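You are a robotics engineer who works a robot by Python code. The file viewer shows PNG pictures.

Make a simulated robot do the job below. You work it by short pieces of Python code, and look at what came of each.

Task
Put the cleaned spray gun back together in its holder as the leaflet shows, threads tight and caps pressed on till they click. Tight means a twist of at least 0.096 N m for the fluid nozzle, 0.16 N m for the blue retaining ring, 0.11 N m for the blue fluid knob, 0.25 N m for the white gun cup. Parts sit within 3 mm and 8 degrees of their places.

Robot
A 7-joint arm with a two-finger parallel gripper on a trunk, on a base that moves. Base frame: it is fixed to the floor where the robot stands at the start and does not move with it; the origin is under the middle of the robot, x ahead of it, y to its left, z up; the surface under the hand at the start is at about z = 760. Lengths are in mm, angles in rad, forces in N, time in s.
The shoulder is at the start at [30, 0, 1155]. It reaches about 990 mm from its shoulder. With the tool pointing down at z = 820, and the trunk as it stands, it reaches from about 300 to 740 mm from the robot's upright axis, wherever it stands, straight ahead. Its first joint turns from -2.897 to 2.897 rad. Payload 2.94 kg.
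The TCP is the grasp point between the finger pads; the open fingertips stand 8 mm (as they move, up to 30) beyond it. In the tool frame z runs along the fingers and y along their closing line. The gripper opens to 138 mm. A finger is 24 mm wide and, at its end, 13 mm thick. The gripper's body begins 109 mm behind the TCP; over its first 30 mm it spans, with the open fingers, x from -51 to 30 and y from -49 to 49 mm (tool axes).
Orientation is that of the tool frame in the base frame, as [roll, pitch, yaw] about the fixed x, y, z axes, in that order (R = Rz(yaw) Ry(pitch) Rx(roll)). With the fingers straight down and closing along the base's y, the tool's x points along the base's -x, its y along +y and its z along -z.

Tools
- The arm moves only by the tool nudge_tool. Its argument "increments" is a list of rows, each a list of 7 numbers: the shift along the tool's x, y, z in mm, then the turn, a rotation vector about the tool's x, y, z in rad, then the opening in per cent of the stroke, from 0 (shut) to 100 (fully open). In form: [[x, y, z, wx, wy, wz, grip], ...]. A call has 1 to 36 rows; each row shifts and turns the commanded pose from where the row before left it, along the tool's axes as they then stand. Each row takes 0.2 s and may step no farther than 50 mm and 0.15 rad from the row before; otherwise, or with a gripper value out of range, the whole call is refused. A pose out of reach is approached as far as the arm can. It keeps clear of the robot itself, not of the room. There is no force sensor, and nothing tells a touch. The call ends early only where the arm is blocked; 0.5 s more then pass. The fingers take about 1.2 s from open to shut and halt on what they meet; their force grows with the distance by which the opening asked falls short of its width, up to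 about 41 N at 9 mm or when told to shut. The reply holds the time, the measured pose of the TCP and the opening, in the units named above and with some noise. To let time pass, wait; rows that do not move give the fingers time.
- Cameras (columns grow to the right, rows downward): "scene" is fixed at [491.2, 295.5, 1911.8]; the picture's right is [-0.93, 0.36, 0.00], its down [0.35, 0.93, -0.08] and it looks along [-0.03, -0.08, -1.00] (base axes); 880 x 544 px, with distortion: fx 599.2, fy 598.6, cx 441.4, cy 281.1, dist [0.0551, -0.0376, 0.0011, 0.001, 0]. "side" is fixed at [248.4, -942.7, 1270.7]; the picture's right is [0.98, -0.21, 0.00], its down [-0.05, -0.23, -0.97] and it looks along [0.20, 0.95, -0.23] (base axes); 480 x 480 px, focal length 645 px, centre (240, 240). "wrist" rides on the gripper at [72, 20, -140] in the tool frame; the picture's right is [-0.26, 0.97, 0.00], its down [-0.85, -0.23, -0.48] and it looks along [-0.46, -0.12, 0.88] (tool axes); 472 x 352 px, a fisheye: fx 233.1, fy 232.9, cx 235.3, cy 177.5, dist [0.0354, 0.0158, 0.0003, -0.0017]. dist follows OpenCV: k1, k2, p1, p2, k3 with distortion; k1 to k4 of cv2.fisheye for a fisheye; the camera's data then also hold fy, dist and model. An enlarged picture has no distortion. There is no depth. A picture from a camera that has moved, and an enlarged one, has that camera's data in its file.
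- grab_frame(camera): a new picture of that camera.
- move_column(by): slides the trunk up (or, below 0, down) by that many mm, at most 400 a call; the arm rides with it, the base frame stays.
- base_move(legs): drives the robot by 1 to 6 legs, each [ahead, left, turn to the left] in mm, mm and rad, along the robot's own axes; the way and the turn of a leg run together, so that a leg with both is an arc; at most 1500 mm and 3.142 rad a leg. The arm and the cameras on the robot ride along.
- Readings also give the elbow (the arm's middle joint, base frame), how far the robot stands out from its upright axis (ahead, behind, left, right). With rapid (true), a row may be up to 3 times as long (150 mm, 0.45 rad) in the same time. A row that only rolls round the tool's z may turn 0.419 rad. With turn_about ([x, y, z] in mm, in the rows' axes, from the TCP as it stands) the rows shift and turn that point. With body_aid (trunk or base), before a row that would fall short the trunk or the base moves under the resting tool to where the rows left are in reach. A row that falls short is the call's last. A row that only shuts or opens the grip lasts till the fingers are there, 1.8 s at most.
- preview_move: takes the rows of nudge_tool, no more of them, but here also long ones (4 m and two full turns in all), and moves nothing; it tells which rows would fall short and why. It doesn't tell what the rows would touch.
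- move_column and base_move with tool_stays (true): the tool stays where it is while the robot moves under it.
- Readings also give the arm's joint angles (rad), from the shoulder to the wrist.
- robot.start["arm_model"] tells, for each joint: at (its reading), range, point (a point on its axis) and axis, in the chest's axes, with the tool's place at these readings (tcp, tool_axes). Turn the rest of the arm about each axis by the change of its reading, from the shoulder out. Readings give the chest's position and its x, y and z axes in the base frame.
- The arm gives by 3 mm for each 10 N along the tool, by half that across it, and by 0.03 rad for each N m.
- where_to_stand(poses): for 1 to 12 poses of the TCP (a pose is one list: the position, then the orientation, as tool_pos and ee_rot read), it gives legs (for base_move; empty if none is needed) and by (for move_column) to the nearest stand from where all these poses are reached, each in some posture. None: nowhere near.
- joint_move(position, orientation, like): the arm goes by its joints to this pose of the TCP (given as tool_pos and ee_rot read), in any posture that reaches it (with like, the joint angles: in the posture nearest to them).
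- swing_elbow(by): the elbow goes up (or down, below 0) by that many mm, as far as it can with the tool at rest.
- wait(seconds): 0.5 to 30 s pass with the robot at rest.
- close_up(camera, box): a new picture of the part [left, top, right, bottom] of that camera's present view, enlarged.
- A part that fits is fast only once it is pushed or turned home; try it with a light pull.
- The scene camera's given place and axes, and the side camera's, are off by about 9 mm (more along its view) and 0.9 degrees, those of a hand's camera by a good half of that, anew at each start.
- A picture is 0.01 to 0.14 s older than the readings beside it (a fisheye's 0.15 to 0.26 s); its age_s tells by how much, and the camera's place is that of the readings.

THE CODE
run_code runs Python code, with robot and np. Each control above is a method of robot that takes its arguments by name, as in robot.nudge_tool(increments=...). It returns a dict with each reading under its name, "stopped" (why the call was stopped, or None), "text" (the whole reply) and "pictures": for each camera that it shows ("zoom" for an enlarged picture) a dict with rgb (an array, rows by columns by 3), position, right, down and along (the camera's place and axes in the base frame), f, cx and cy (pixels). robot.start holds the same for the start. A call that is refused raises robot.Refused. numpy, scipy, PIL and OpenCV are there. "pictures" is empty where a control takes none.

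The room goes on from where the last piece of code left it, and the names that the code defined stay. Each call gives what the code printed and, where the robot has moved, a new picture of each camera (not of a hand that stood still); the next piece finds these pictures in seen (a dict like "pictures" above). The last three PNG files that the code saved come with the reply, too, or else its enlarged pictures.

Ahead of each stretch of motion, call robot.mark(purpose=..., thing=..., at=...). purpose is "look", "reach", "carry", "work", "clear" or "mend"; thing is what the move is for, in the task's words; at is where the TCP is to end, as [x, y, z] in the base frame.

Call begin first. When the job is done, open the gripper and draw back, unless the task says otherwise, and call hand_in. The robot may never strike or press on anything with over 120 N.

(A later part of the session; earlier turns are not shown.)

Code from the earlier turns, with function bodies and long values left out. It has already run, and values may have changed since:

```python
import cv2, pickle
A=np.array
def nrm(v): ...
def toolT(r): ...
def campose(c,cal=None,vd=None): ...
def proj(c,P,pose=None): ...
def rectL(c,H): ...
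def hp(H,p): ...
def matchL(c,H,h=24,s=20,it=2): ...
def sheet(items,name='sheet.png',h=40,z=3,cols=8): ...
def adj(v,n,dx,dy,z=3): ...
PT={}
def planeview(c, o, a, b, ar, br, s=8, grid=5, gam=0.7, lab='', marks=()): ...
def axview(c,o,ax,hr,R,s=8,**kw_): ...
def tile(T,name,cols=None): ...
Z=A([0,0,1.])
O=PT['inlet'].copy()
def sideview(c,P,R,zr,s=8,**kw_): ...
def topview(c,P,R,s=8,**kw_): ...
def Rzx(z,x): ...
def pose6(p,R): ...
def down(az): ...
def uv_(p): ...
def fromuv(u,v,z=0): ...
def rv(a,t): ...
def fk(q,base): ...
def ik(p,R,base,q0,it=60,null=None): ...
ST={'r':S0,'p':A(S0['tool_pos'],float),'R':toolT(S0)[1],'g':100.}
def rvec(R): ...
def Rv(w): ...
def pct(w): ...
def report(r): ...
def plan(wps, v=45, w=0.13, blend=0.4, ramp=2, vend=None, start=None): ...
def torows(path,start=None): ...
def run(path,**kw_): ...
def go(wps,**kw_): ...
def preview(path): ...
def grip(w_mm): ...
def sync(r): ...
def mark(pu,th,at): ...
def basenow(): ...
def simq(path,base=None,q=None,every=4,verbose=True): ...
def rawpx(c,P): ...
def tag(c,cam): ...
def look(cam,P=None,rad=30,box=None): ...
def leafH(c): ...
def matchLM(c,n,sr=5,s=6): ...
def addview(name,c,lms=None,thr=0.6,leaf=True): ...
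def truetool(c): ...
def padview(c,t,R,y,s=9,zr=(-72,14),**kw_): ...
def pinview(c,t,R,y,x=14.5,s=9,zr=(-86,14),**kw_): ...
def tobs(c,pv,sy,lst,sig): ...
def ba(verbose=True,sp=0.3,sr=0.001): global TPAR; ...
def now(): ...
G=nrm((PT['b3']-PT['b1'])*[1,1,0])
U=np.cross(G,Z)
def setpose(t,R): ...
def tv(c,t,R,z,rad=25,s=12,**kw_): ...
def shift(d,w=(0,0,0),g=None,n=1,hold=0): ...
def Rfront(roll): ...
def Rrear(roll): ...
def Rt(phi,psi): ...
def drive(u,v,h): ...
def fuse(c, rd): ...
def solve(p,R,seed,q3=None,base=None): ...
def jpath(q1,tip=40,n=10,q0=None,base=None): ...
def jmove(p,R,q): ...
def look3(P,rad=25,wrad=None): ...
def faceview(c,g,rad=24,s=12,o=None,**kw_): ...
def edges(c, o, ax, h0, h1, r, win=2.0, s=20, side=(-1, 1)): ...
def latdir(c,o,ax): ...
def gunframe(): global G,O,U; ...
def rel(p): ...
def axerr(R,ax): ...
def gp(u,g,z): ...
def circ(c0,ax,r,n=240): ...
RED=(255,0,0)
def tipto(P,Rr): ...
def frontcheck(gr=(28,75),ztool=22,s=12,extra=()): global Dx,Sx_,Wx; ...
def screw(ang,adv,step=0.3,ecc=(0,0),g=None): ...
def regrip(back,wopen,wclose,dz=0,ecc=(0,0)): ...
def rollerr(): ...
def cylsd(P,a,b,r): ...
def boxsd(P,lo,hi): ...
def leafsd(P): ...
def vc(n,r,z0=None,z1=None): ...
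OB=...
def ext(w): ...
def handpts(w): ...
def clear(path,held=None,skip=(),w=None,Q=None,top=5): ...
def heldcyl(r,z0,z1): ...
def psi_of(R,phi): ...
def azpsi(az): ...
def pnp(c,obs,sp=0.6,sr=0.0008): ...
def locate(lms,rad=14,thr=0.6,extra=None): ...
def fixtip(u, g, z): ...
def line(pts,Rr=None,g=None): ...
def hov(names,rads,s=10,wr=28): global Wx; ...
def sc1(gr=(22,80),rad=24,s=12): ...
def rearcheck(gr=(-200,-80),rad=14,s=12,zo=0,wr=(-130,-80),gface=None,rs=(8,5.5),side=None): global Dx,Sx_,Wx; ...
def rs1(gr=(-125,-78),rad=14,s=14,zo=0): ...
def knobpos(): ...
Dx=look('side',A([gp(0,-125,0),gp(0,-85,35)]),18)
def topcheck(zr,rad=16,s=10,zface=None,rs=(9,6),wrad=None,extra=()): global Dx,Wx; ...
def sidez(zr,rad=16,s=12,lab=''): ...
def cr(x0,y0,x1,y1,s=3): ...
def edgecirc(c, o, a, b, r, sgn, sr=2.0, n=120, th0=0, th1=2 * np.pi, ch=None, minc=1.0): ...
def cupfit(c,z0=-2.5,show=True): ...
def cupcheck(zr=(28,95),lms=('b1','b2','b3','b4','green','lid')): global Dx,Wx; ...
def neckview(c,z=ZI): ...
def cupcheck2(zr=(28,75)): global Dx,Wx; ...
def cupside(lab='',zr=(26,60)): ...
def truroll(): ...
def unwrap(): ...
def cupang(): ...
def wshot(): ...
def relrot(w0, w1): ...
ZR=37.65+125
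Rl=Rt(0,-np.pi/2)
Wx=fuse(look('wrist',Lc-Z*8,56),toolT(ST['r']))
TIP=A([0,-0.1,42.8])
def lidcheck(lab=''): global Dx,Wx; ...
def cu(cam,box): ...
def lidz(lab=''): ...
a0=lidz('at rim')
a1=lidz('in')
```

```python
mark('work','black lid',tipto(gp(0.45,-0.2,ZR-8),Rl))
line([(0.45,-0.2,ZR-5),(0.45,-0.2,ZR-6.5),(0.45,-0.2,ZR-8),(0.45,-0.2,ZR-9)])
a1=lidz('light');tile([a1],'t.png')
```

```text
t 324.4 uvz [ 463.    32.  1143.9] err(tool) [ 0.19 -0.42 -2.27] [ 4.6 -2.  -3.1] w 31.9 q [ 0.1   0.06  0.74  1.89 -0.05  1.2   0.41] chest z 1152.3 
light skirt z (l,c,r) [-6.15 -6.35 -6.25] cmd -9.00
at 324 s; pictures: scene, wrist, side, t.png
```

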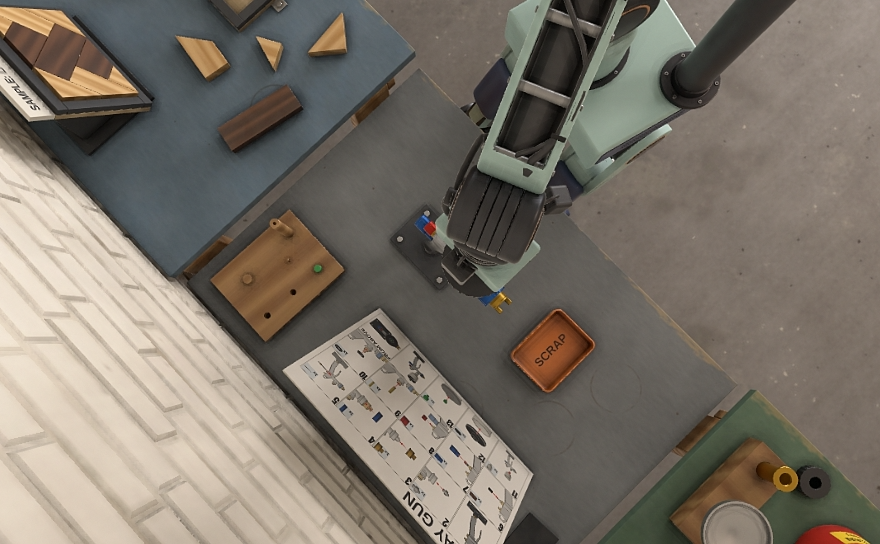

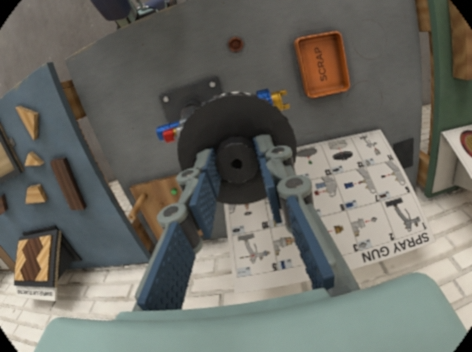

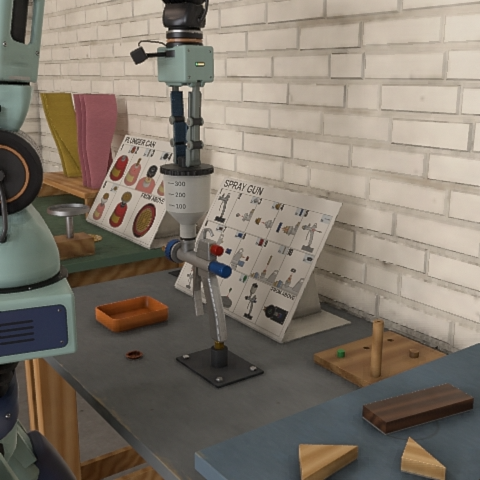

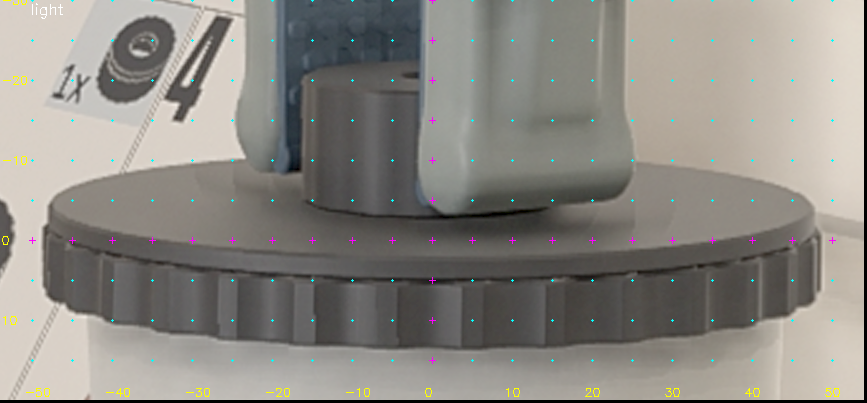

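```python
line([(0.45,-0.2,ZR-10.5),(0.45,-0.2,ZR-12.3),(0.45,-0.2,ZR-14),(0.45,-0.2,ZR-14)])
a2=lidz('press');tile([a1,a2],'t.png')
```

```text
t 325.3 uvz [ 463.3   32.8 1142.7] err(tool) [-0.16  0.41 -6.07] [ 3.6 -2.  -3.1] w 31.9 q [ 0.1   0.07  0.74  1.89 -0.05  1.2   0.41] chest z 1152.4 
press skirt z (l,c,r) [-7.25 -7.45 -7.35] cmd -14.00
at 325 s; pictures: scene, wrist, side, t.png
```

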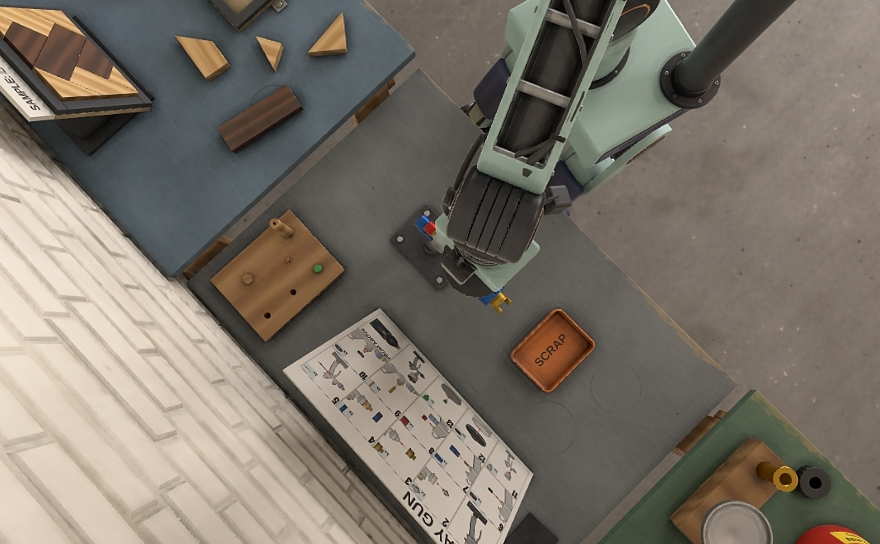

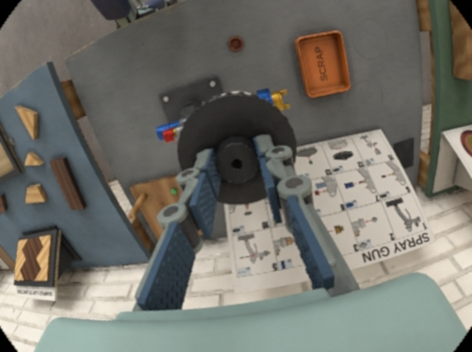

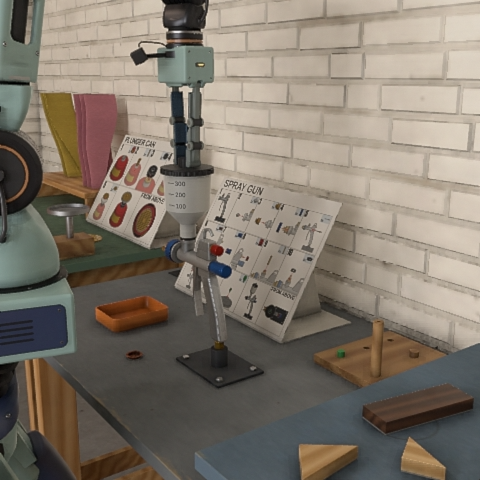

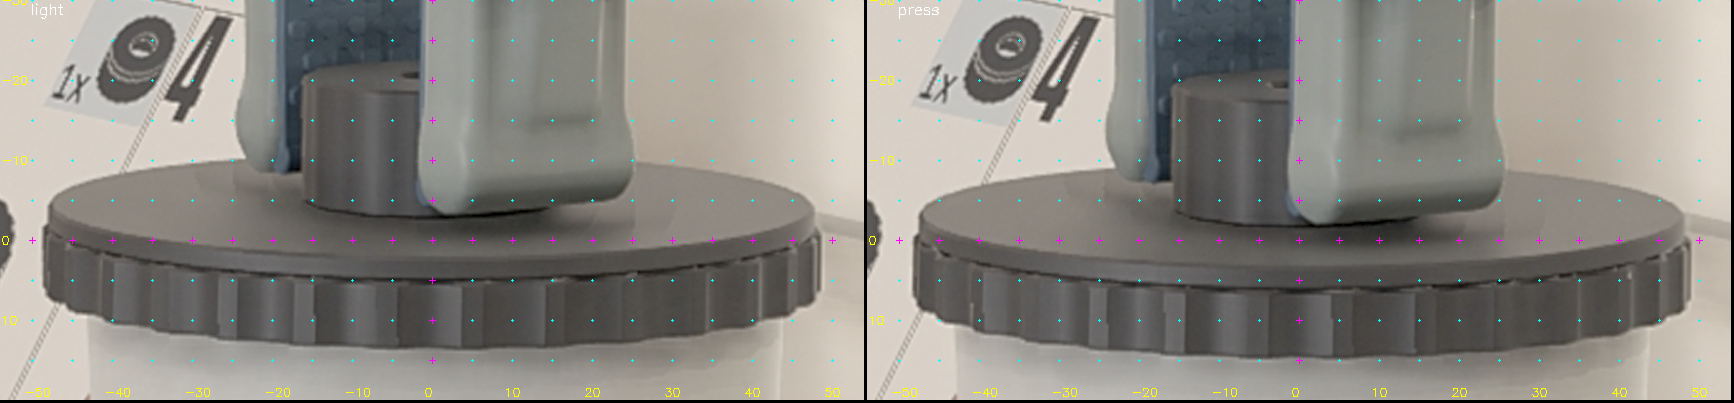

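```python
line([(0.45,-0.2,ZR-11),(0.45,-0.2,ZR-8),(0.45,-0.2,ZR-6),(0.45,-0.2,ZR-4.6),(0.45,-0.2,ZR-4.6)])
a3=lidz('pull');tile([a2,a3],'t.png')
```

```text
t 326.4 uvz [ 463.4   32.8 1142.7] err(tool) [-0.26  0.37  3.33] [ 2.6  1.  -4.1] w 31.9 q [ 0.1   0.06  0.73  1.9  -0.04  1.2   0.41] chest z 1153.3 
pull skirt z (l,c,r) [-7.2  -7.4  -7.35] cmd -4.60
at 326 s; pictures: scene, wrist, side, t.png
```

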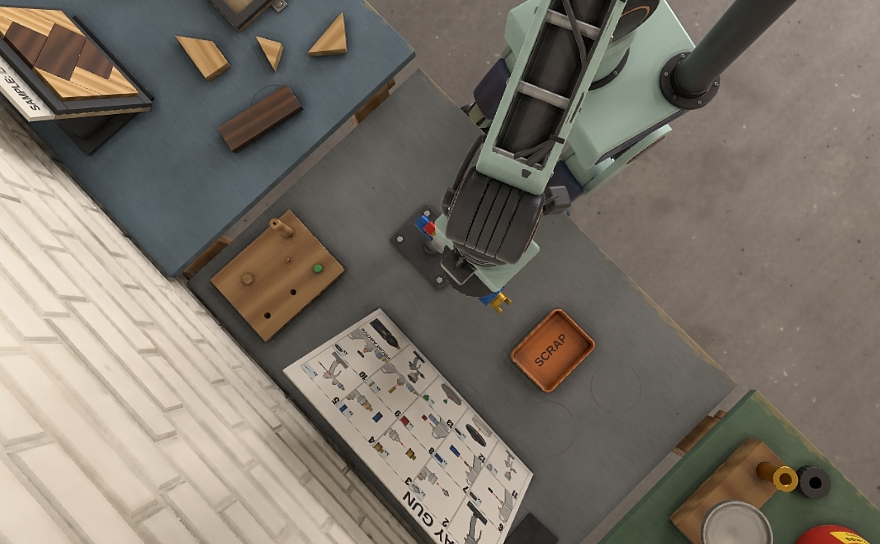

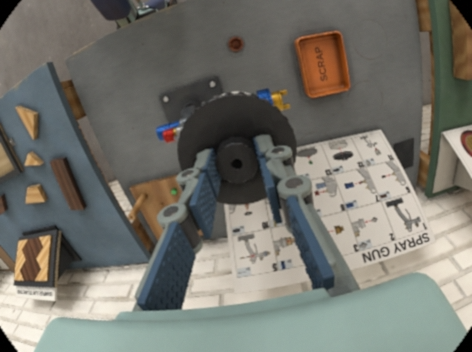

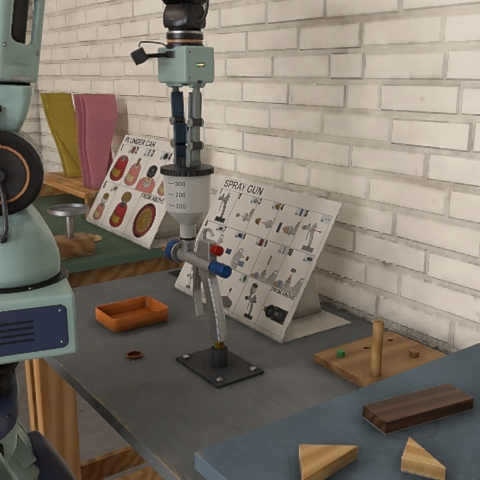

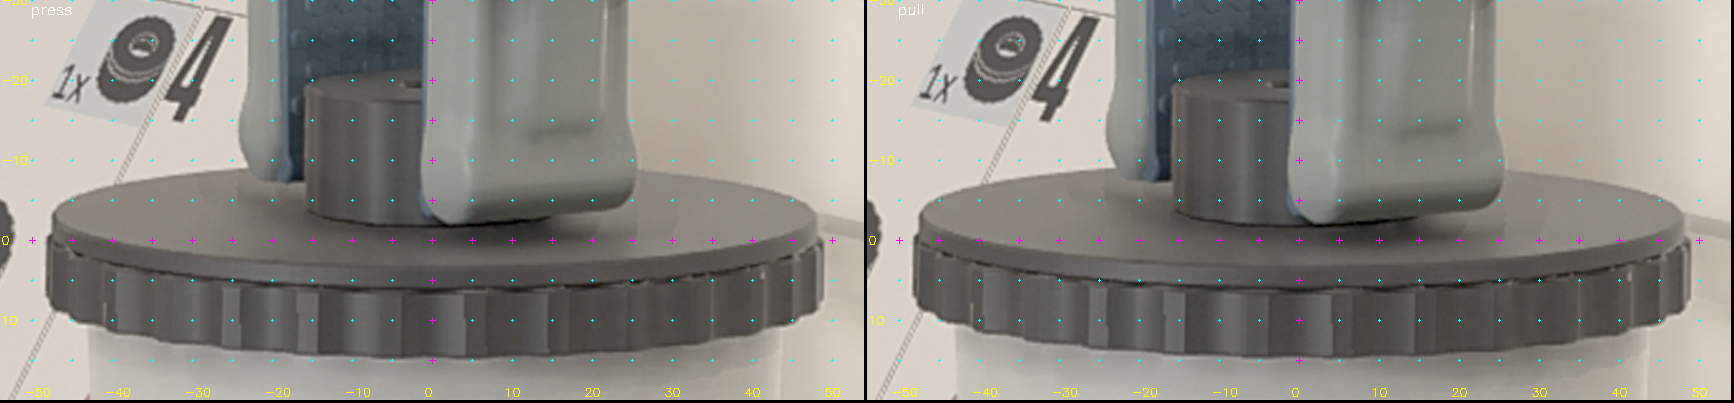

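```python
ZK=ZR+18.8
OB['lidgun']=lambda P:np.minimum(np.maximum(np.hypot(*(P-O)[:,:2].T)-49,np.abs(P[:,2]-(O[2]+ZR-2.3))-5.2),np.maximum(np.hypot(*(P-O)[:,:2].T)-16,np.abs(P[:,2]-(O[2]+ZK-8))-8))
Gc=PT['green'];pgn=A([Gc[0],Gc[1],777.0+29.8])
st=(ST['p'],ST['R'],pct(42))
wps=[(ST['p']+Z*30,Rl,pct(42),14),(gp(85,-100,ZK+52),Rl,pct(36),45),(pgn+Z*190-U*15+G*15,Rl,pct(28),45),(pgn+Z*38,Rl,pct(26),42),(pgn+Z*22,Rl,pct(26),8)]
path=plan(wps,start=st);Q=simq(path);clear(path,Q=Q,top=7);pv=preview(path)
```

```text
0 [ 463.1   32.4 1150.6] [ 0.1   0.06  0.73  1.88 -0.04  1.22  0.4 ] elbow [ 149.6  -99.7 1511.3] 
4 [ 515.3  -29.2 1177.6] [ 0.17  0.15  0.66  1.71 -0.09  1.31  0.27] elbow [ 179.8 -118.4 1505.5] 
8 [ 596.5 -125.5 1076.8] [ 0.22  0.44  0.56  1.64 -0.25  1.14  0.16] elbow [ 268.1 -170.5 1466.2] 
12 [ 642.  -178.2  925.3] [ 0.2   0.77  0.45  1.57 -0.4   0.9   0.15] elbow [ 350.4 -209.1 1391.5] 
16 [ 649.9 -186.1  831.4] [ 0.17  0.95  0.39  1.53 -0.47  0.75  0.18] elbow [ 389.4 -217.1 1337.5] 
17 [ 649.9 -186.1  828.8] [ 0.16  0.95  0.39  1.53 -0.47  0.75  0.18] elbow [ 390.3 -217.2 1335.9] 
clearance [((4.9, 0), 'lidgun'), ((13.4, 0), 'cupgun'), ((14.3, 17), 'green'), ((23.9, 17), 'board'), ((37.9, 17), 'table'), ((46.3, 15), 'post'), ((82.3, 17), 'leaflet')] rows 18
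18 rows; every row is in reach
at 326 s; pictures: scene, wrist, side
```

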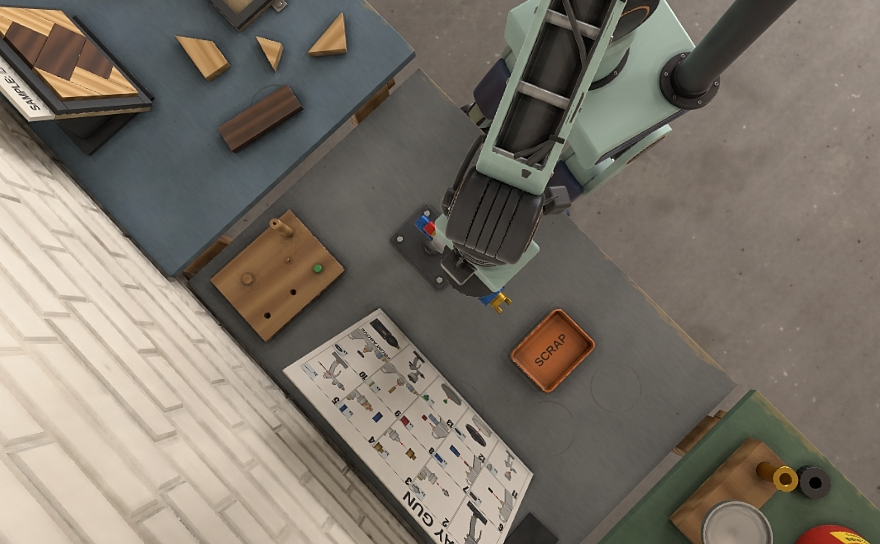

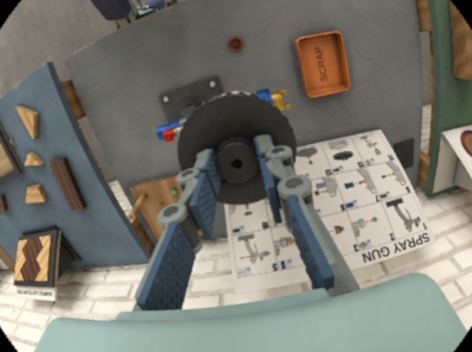

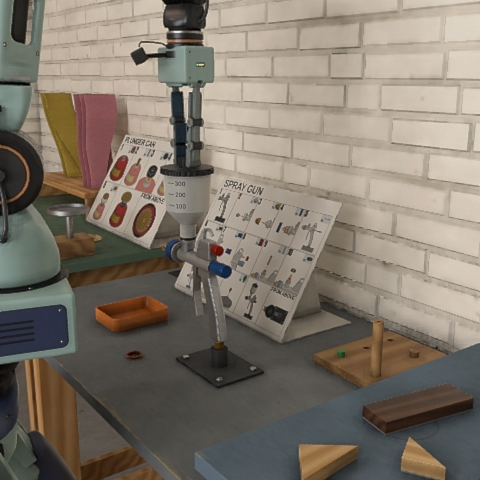

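```python
mark('clear','black lid',ST['p']+Z*30)
grip(42)
mark('reach','green vent plug',pgn)
run(path)
c,t,R=locate(['green'],rad=24,extra=[Gc-Z*11])
zz=t[2]-Gc[2]
Sc=look('scene',O+Z*ZK,54);Dc=look('side',O+Z*(ZK-10),56)
print('hole',edgecirc(Sc,O+Z*ZK,U,G,4,1,sr=2.0),'lid',edgecirc(Sc,O+Z*(ZK-16),U,G,47.8,0,sr=0.9))
mr=[(circ(O+Z*ZK,Z,x),RED) for x in(16,4)]
print('plug in tool',(R.T@(Gc-t)).round(2),'tilt',(A([R[:,2]@U,R[:,2]@G])*1e3).round(1))
tile([tv(c,t,R,zz,rad=18,s=14,marks=[(circ(Gc,Z,7),RED)]),topview(Sc,O+Z*ZK,20,s=12,marks=mr,gam=0.5),sideview(Dc,O+Z*ZK,25,(-10,25),s=14,marks=mr,gam=0.5)],'t.png')
```

```text
t 327.1 uvz [ 463.4   32.2 1146.1] err(tool) [-0.24 -0.17 -0.07] [ 2.6 -1.  -4.1] w 41.6 q [ 0.1   0.06  0.73  1.89 -0.04  1.21  0.4 ] chest z 1153.6 
t 331.0 uvz [ 648.7 -186.3  828. ] err(tool) [ 1.19 -0.2   0.8 ] [4.6 6.  2.9] w 26.8 q [ 0.18  0.96  0.41  1.53 -0.5   0.76  0.2 ] chest z 1153.5 
['green']
vd [-0.52  0.81 -0.16  0.05  0.04  0.  ] res [1.4]
true-cmd [1.04 0.77 0.59] [3.7 4.9 2.9]
hole (array([ 0.335, -0.207]), np.float64(4.481364312914353), 0.05104284173019824, 103) lid (array([ 0.39 , -0.167]), np.float64(47.959817481862004), 0.15128087793300793, 77)
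plug in tool [-1.25 -0.61 42.33] tilt [-4.9 -3.7]
at 331 s; pictures: scene, wrist, side, t.png
```

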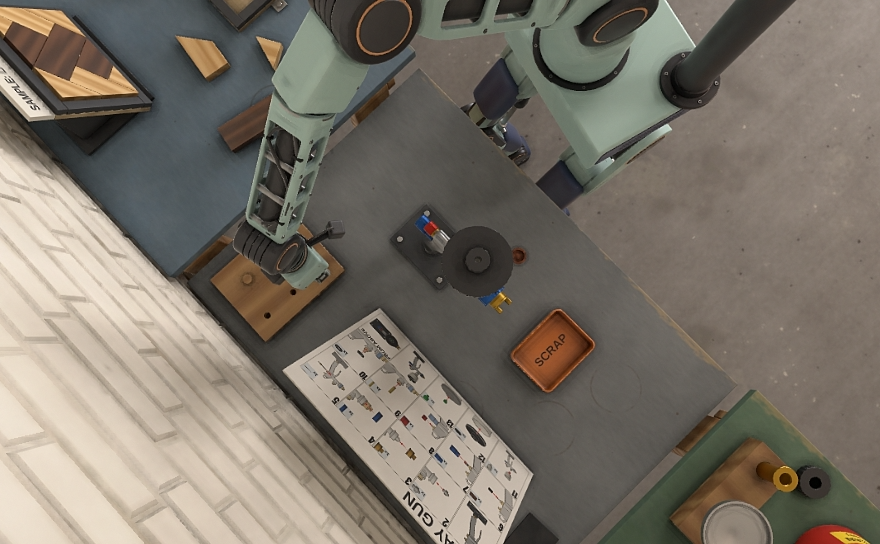

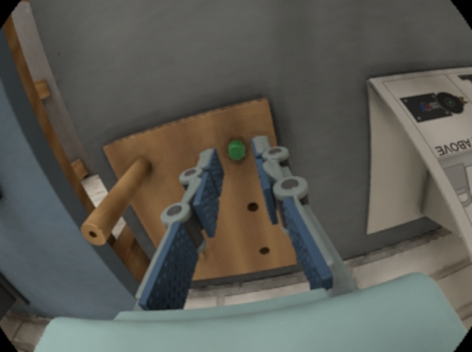

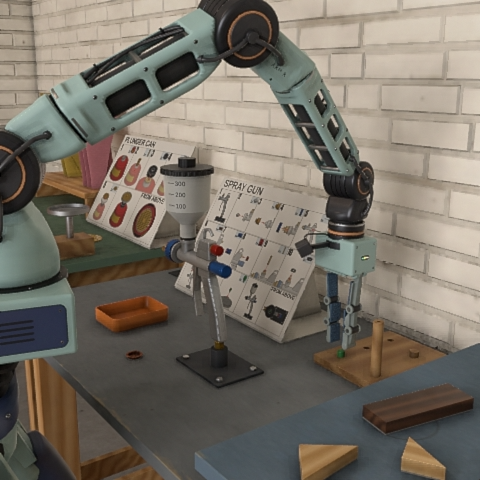

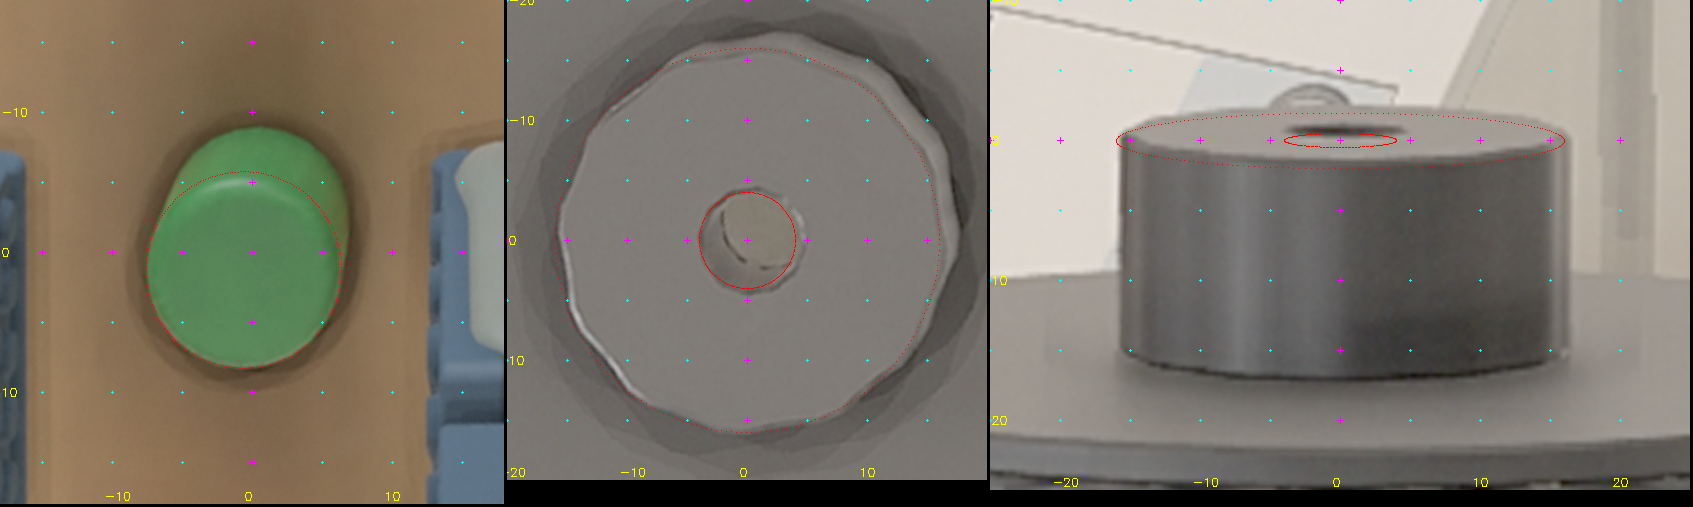

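```python
ZK=ZR+19.4
Rm=ST['R']@Rv(0.5*rvec(ST['R'].T@R));setpose(t,Rm)
go([(pgn+Z*9,Rl,pct(23),7),(pgn,Rl,pct(21),6)])
c,t,R=locate(['green'],rad=24,extra=[Gc-Z*11])
e=R.T@(Gc-t);print('plug in tool',e.round(2),'tilt',(A([R[:,2]@U,R[:,2]@G])*1e3).round(1))
a0=tv(c,t,R,e[2],rad=18,s=14,marks=[(circ(Gc,Z,7),RED)])
T=[a0]
if abs(e[1])<1.3 and abs(e[0])<2:
    grip(6)
    c=fuse(look('wrist',Gc,24),toolT(ST['r']));t2,R2=c['tool']
    T.append(tv(c,t2,R2,e[2],rad=18,s=14,marks=[(circ(t2+R2@A([0,0,e[2]]),Z,7),RED)]))
Dg=look('side',Gc,30);T.append(sideview(Dg,Gc,26,(-15,25),s=12,marks=[(circ(Gc,Z,7),RED)]))
tile(T,'t.png')
```

```text
t 332.8 uvz [ 650.5 -186.4  807.5] err(tool) [-0.61 -0.32 -0.7 ] [-3.6 -0.   3.9] w 21.5 q [ 0.18  1.    0.4   1.52 -0.51  0.73  0.2 ] chest z 1153.5 
['green']
vd [-0.17  0.08 -0.07  0.    0.01 -0.  ] res [0.3]
true-cmd [-0.29  0.06 -0.47] [-4.2 -0.4  3.5]
plug in tool [ 0.3  -0.15 21.39] tilt [0.4 4.2]
t 333.9 uvz [ 650.5 -186.5  807.6] err(tool) [-0.57 -0.41 -0.8 ] [-3.6 -0.   3.9] w 14.0 q [ 0.18  1.    0.4   1.52 -0.51  0.73  0.2 ] chest z 1153.5
at 334 s; pictures: scene, wrist, side, t.png
```

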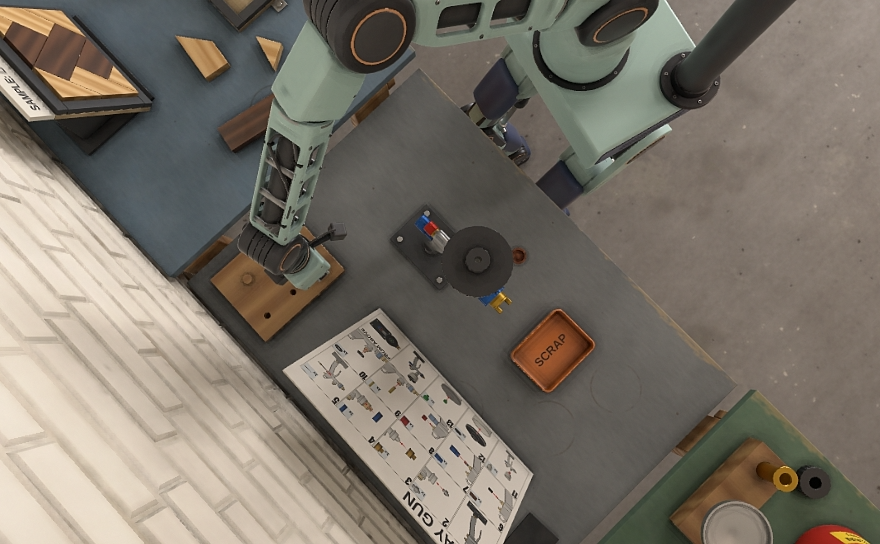

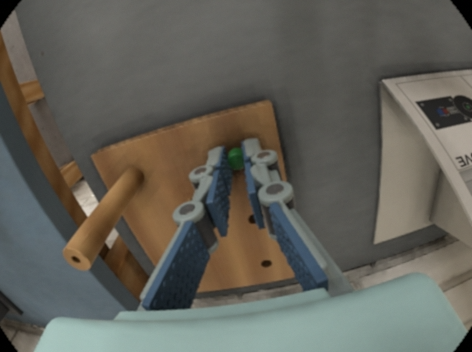

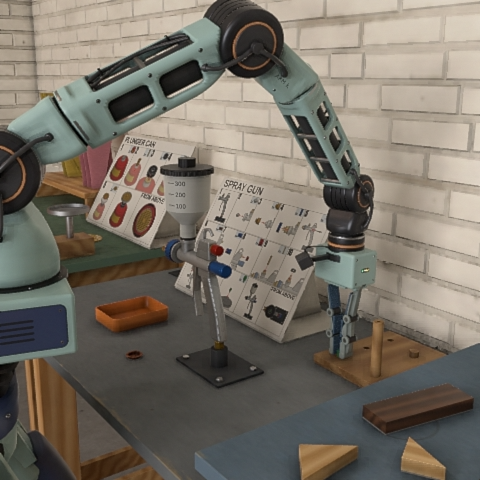

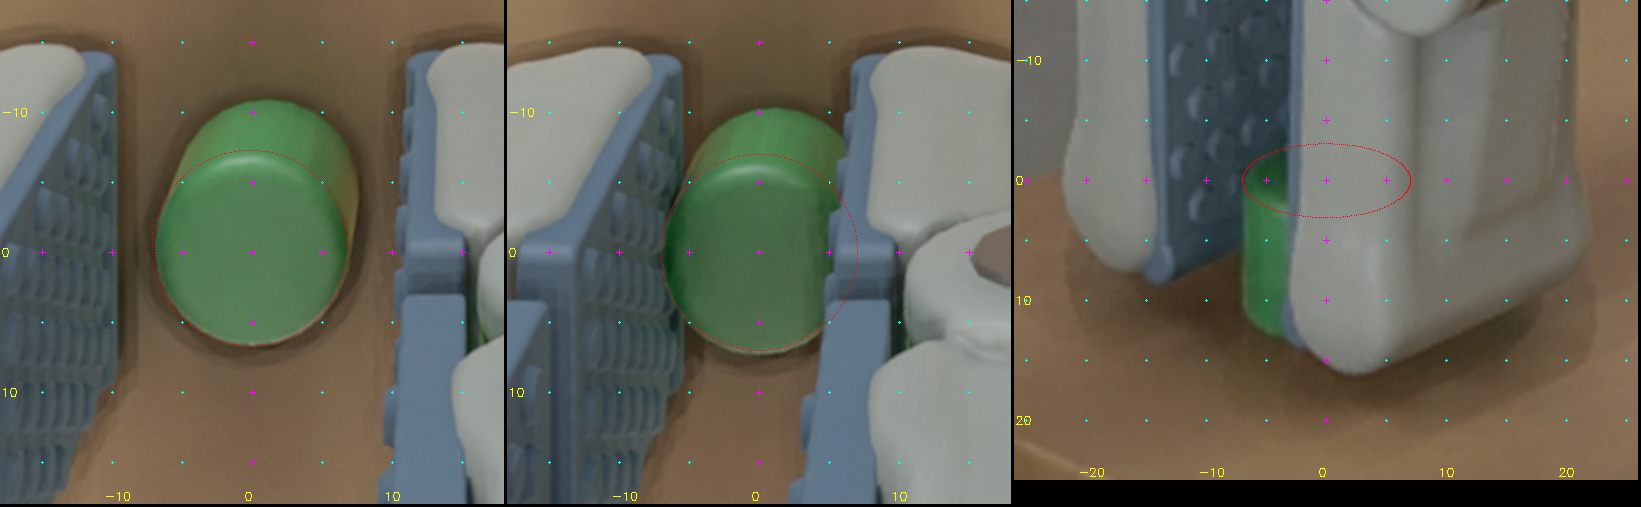

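```python
del OB['green']
TIP=A([-0.3,-0.1,42.3]);HU,HG=0.35,-0.2
t0=ST['p'].copy()
wps=[(t0+Z*24,Rl,None,8),(t0+Z*210-U*15+G*15,Rl,None,45),(tipto(gp(80,-92,ZK+30),Rl),Rl,None,45),(tipto(gp(HU,HG,ZK+30),Rl),Rl,None,35),(tipto(gp(HU,HG,ZK+17),Rl),Rl,None,12),(tipto(gp(HU,HG,ZK+5),Rl),Rl,None,6)]
path=plan(wps);Q=simq(path);clear(path[2:],Q=Q[2:],held=heldcyl(4,32,43),w=14,top=5);pv=preview(path)
def plugcheck(lab='',zr=(-8,26)):
    global Dx,Wx
    H=gp(HU,HG,ZK)
    Dx=look('side',H+Z*8,26);Wx=fuse(look('wrist',A([H,H+Z*20]),24),toolT(ST['r']));t,R=Wx['tool']
    bd=nrm(np.cross(O-campose(Dx)[0],Z));bw=nrm(np.cross(O-campose(Wx)[0],Z))
    ms=[(circ(H,Z,x),RED) for x in(4,16)]
    tile([planeview(Dx,H,bd,-Z,(-19,19),(-zr[1],-zr[0]),16,lab='side '+lab,gam=0.55),planeview(Wx,H,bw,-Z,(-12,12),(-zr[1]-6,-zr[0]+6),12,lab='wrist',gam=0.55),planeview(Wx,H,U,-G,(-20,20),(-18,18),16,marks=ms,lab='wrist U,-G',gam=0.55)],'t.png')
    print('tip by readings',rel(t+R@TIP)-[HU,HG,ZK],'cmd',rel(ST['p']+ST['R']@TIP)-[HU,HG,ZK],'tilt',(A([R[:,2]@U,R[:,2]@G])*1e3).round(1),'side dir',A([bd@U,bd@G]).round(2),'wrist dir',A([bw@U,bw@G]).round(2));return t,R
if 'every row is in reach' in pv['text']:
    mark('carry','green vent plug',tipto(gp(HU,HG,ZK-10),Rl))
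    run(path);t,R=plugcheck()
```

```text
0 [ 649.9 -186.1  809.5] [ 0.17  1.    0.4   1.52 -0.51  0.73  0.2 ] elbow [ 396.3 -221.7 1322.4] 
4 [ 646.3 -182.5  874.9] [ 0.2   0.87  0.44  1.56 -0.46  0.82  0.19] elbow [ 371.  -218.6 1362.6] 
8 [ 619.1 -151.9 1043.9] [ 0.25  0.55  0.57  1.58 -0.32  1.1   0.15] elbow [ 294.4 -191.1 1445.1] 
12 [ 548.8  -67.3 1179.1] [ 0.24  0.24  0.68  1.61 -0.15  1.34  0.22] elbow [ 207.5 -138.6 1496.7] 
16 [ 464.2   30.7 1197.6] [ 0.16  0.03  0.77  1.77 -0.02  1.35  0.38] elbow [ 139.7  -97.6 1512.6] 
20 [ 462.7   32.4 1174.5] [ 0.15  0.04  0.78  1.83 -0.03  1.29  0.39] elbow [ 143.1  -98.7 1512.2] 
clearance [((4.3, 18), 'lidgun'), ((5.0, 0), 'board'), ((19.0, 0), 'table'), ((23.7, 18), 'cupgun'), ((52.3, 0), 'post')] rows 19
21 rows; every row is in reach
t 338.6 uvz [ 464.8   31.  1173.7] err(tool) [-2.1  -1.34  0.83] [-3.6 -0.   3.9] w 14.0 q [ 0.14  0.04  0.75  1.83 -0.02  1.28  0.38] chest z 1153.5 
tip by readings [ 0.86 -1.46  5.08] cmd [0. 0. 5.] tilt [0.5 3.4] side dir [ 0.86 -0.52] wrist dir [-0.24 -0.97]
at 339 s; pictures: scene, wrist, side, t.png
```

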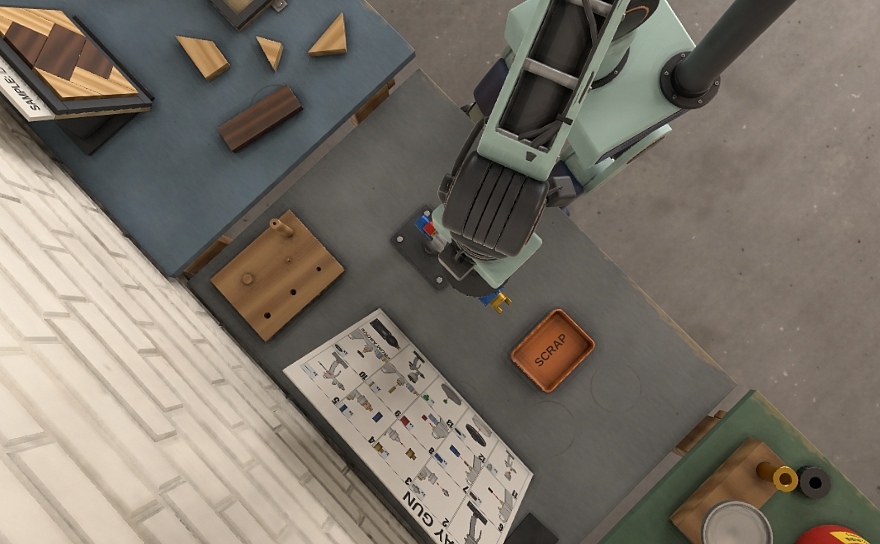

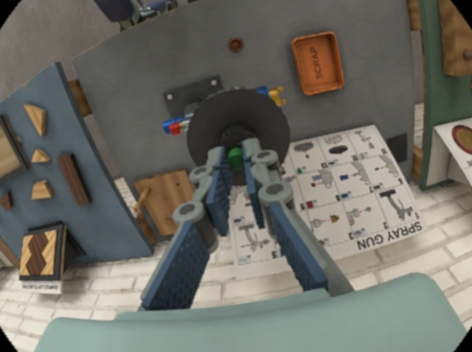

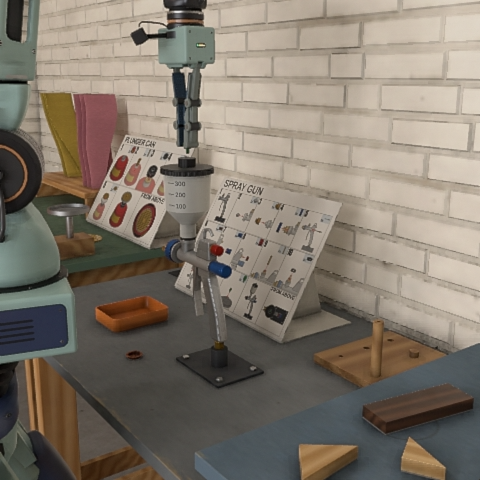

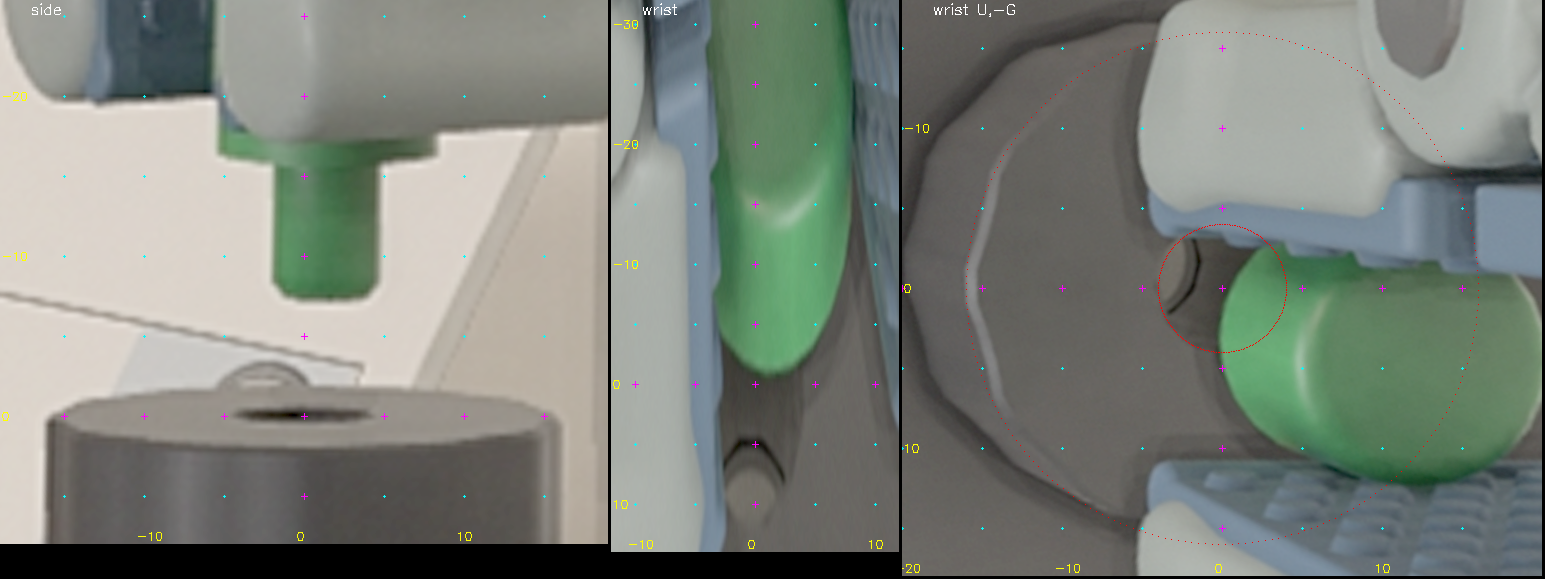

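```python
TIP=A([-0.3,-0.1,41.2]);fixtip(HU+0.7,HG-1.65,ZK+7.4)
line([(HU+0.45,HG-1.1,ZK+6.4),(HU+0.15,HG-0.4,ZK+4.6),(HU+0.1,HG-0.2,ZK+2.6),(HU+0.1,HG-0.2,ZK+1.0),(HU+0.1,HG-0.2,ZK+1.0)])
t,R=plugcheck(zr=(-8,20))
```

```text
t 339.9 uvz [ 462.4   33.  1168.9] err(tool) [0.44 0.78 0.53] [-2.6 -0.   3.9] w 14.0 q [ 0.13  0.04  0.75  1.84 -0.02  1.27  0.39] chest z 1153.5 
tip by readings [-0.6   0.34  0.23] cmd [ 0.1 -0.2  1. ] tilt [0.5 2.9] side dir [ 0.86 -0.52] wrist dir [-0.26 -0.97]
at 340 s; pictures: scene, wrist, side, t.png
```

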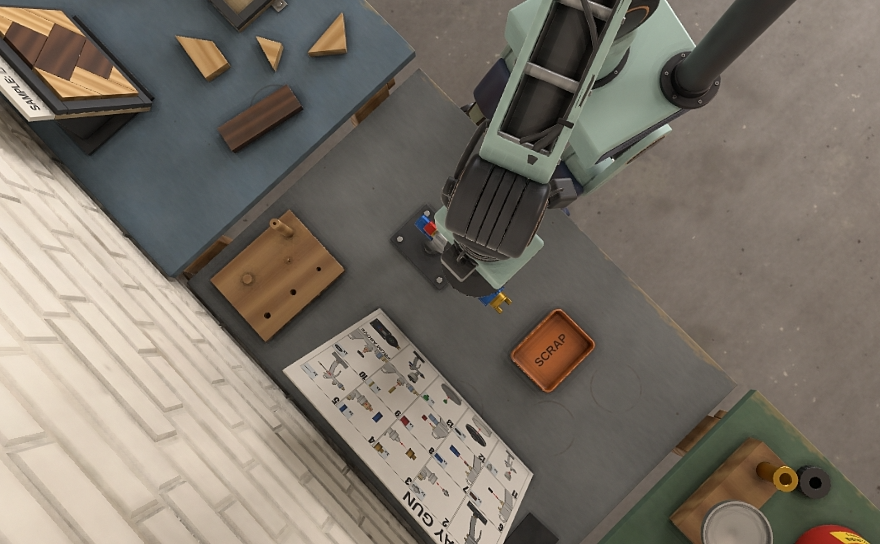

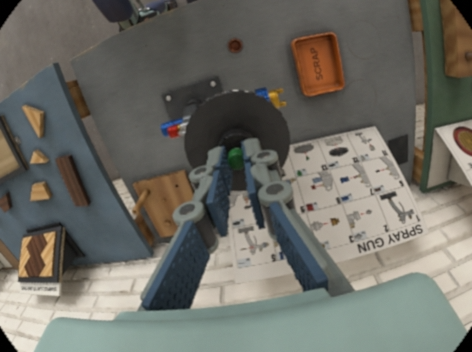

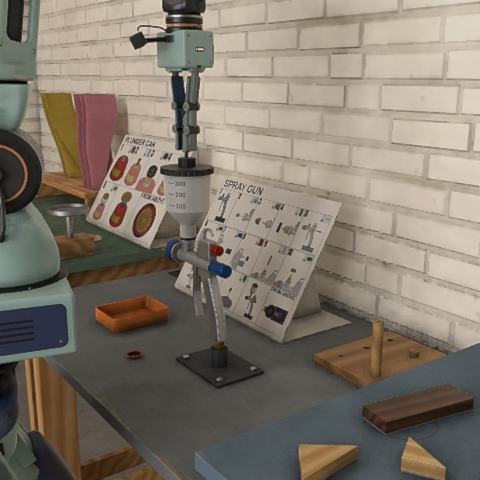

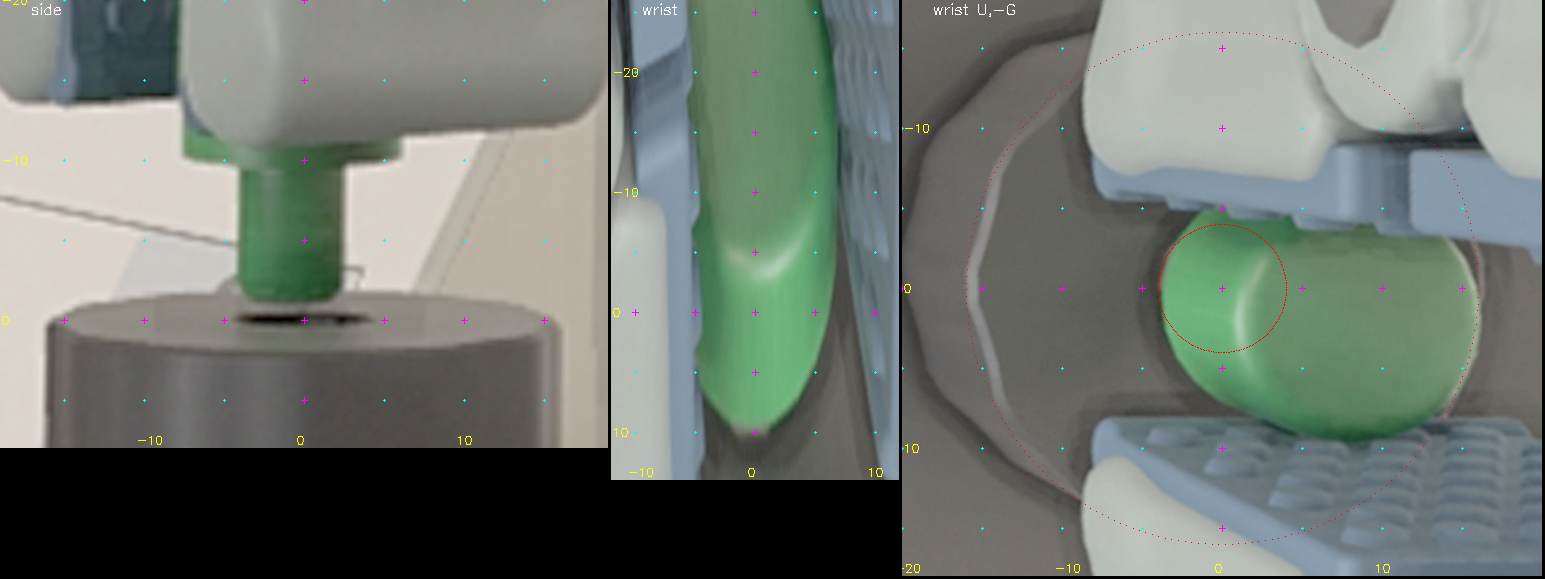

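```python
pu,pg_=HU+0.55,HG-0.35
line([(pu,pg_,ZK+0.5),(pu,pg_,ZK-0.6),(pu,pg_,ZK-2),(pu,pg_,ZK-3.5)])
t,R=plugcheck(zr=(-8,20))
```

```text
t 341.2 uvz [ 462.2   32.8 1162.5] err(tool) [1.06 0.78 2.43] [-3.6 -2.   3.9] w 14.0 q [ 0.13  0.04  0.75  1.86 -0.03  1.25  0.39] chest z 1153.5 
tip by readings [ 0.04  0.07 -4.9 ] cmd [ 0.55 -0.35 -3.5 ] tilt [2.5 3.5] side dir [ 0.86 -0.52] wrist dir [-0.26 -0.97]
at 341 s; pictures: scene, wrist, side, t.png
```

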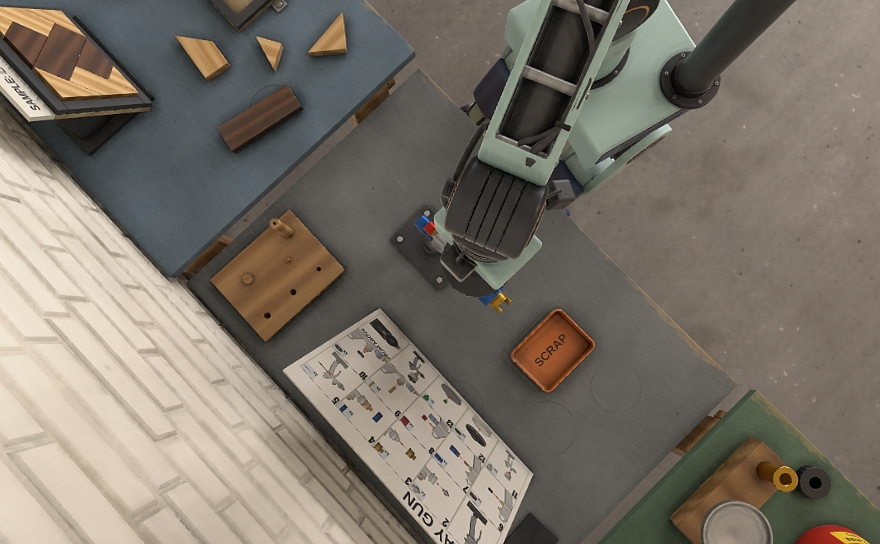

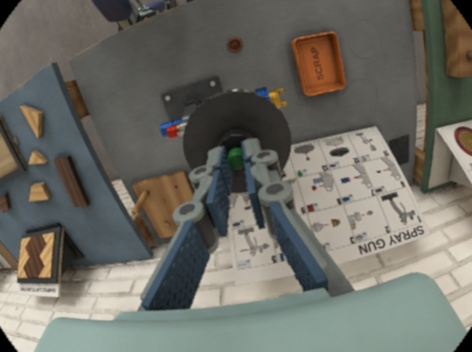

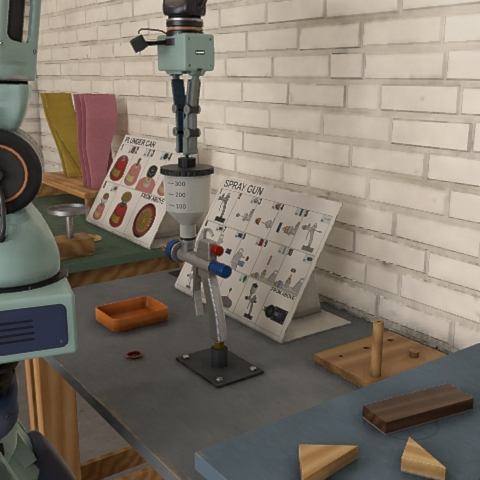

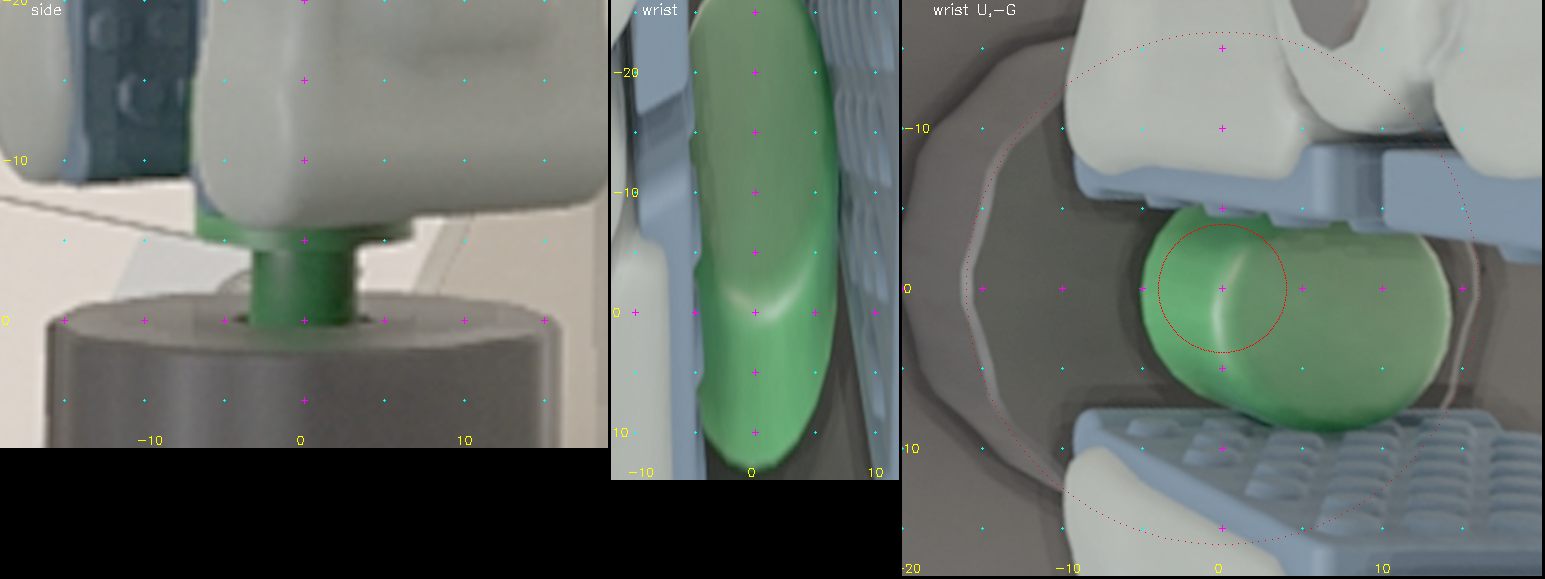

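```python
def plugz(lab):
    H=gp(HU,HG,ZK);Dx=look('side',H+Z*6,26);bd=nrm(np.cross(O-campose(Dx)[0],Z))
    return planeview(Dx,H,bd,-Z,(-15,15),(-12,5),20,lab=lab,gam=0.55)
mark('work','green vent plug',tipto(gp(pu,pg_,ZK-9),Rl))
line([(pu,pg_,ZK-5),(pu,pg_,ZK-6.6),(pu,pg_,ZK-8),(pu,pg_,ZK-9),(pu,pg_,ZK-9)])
b0=plugz('cmd -9');tile([b0],'t.png')
```

```text
t 342.3 uvz [ 462.2   32.6 1159.2] err(tool) [1.05 0.56 0.23] [-3.6 -0.   3.9] w 14.0 q [ 0.13  0.04  0.75  1.87 -0.03  1.24  0.39] chest z 1153.5
at 342 s; pictures: scene, wrist, side, t.png
```

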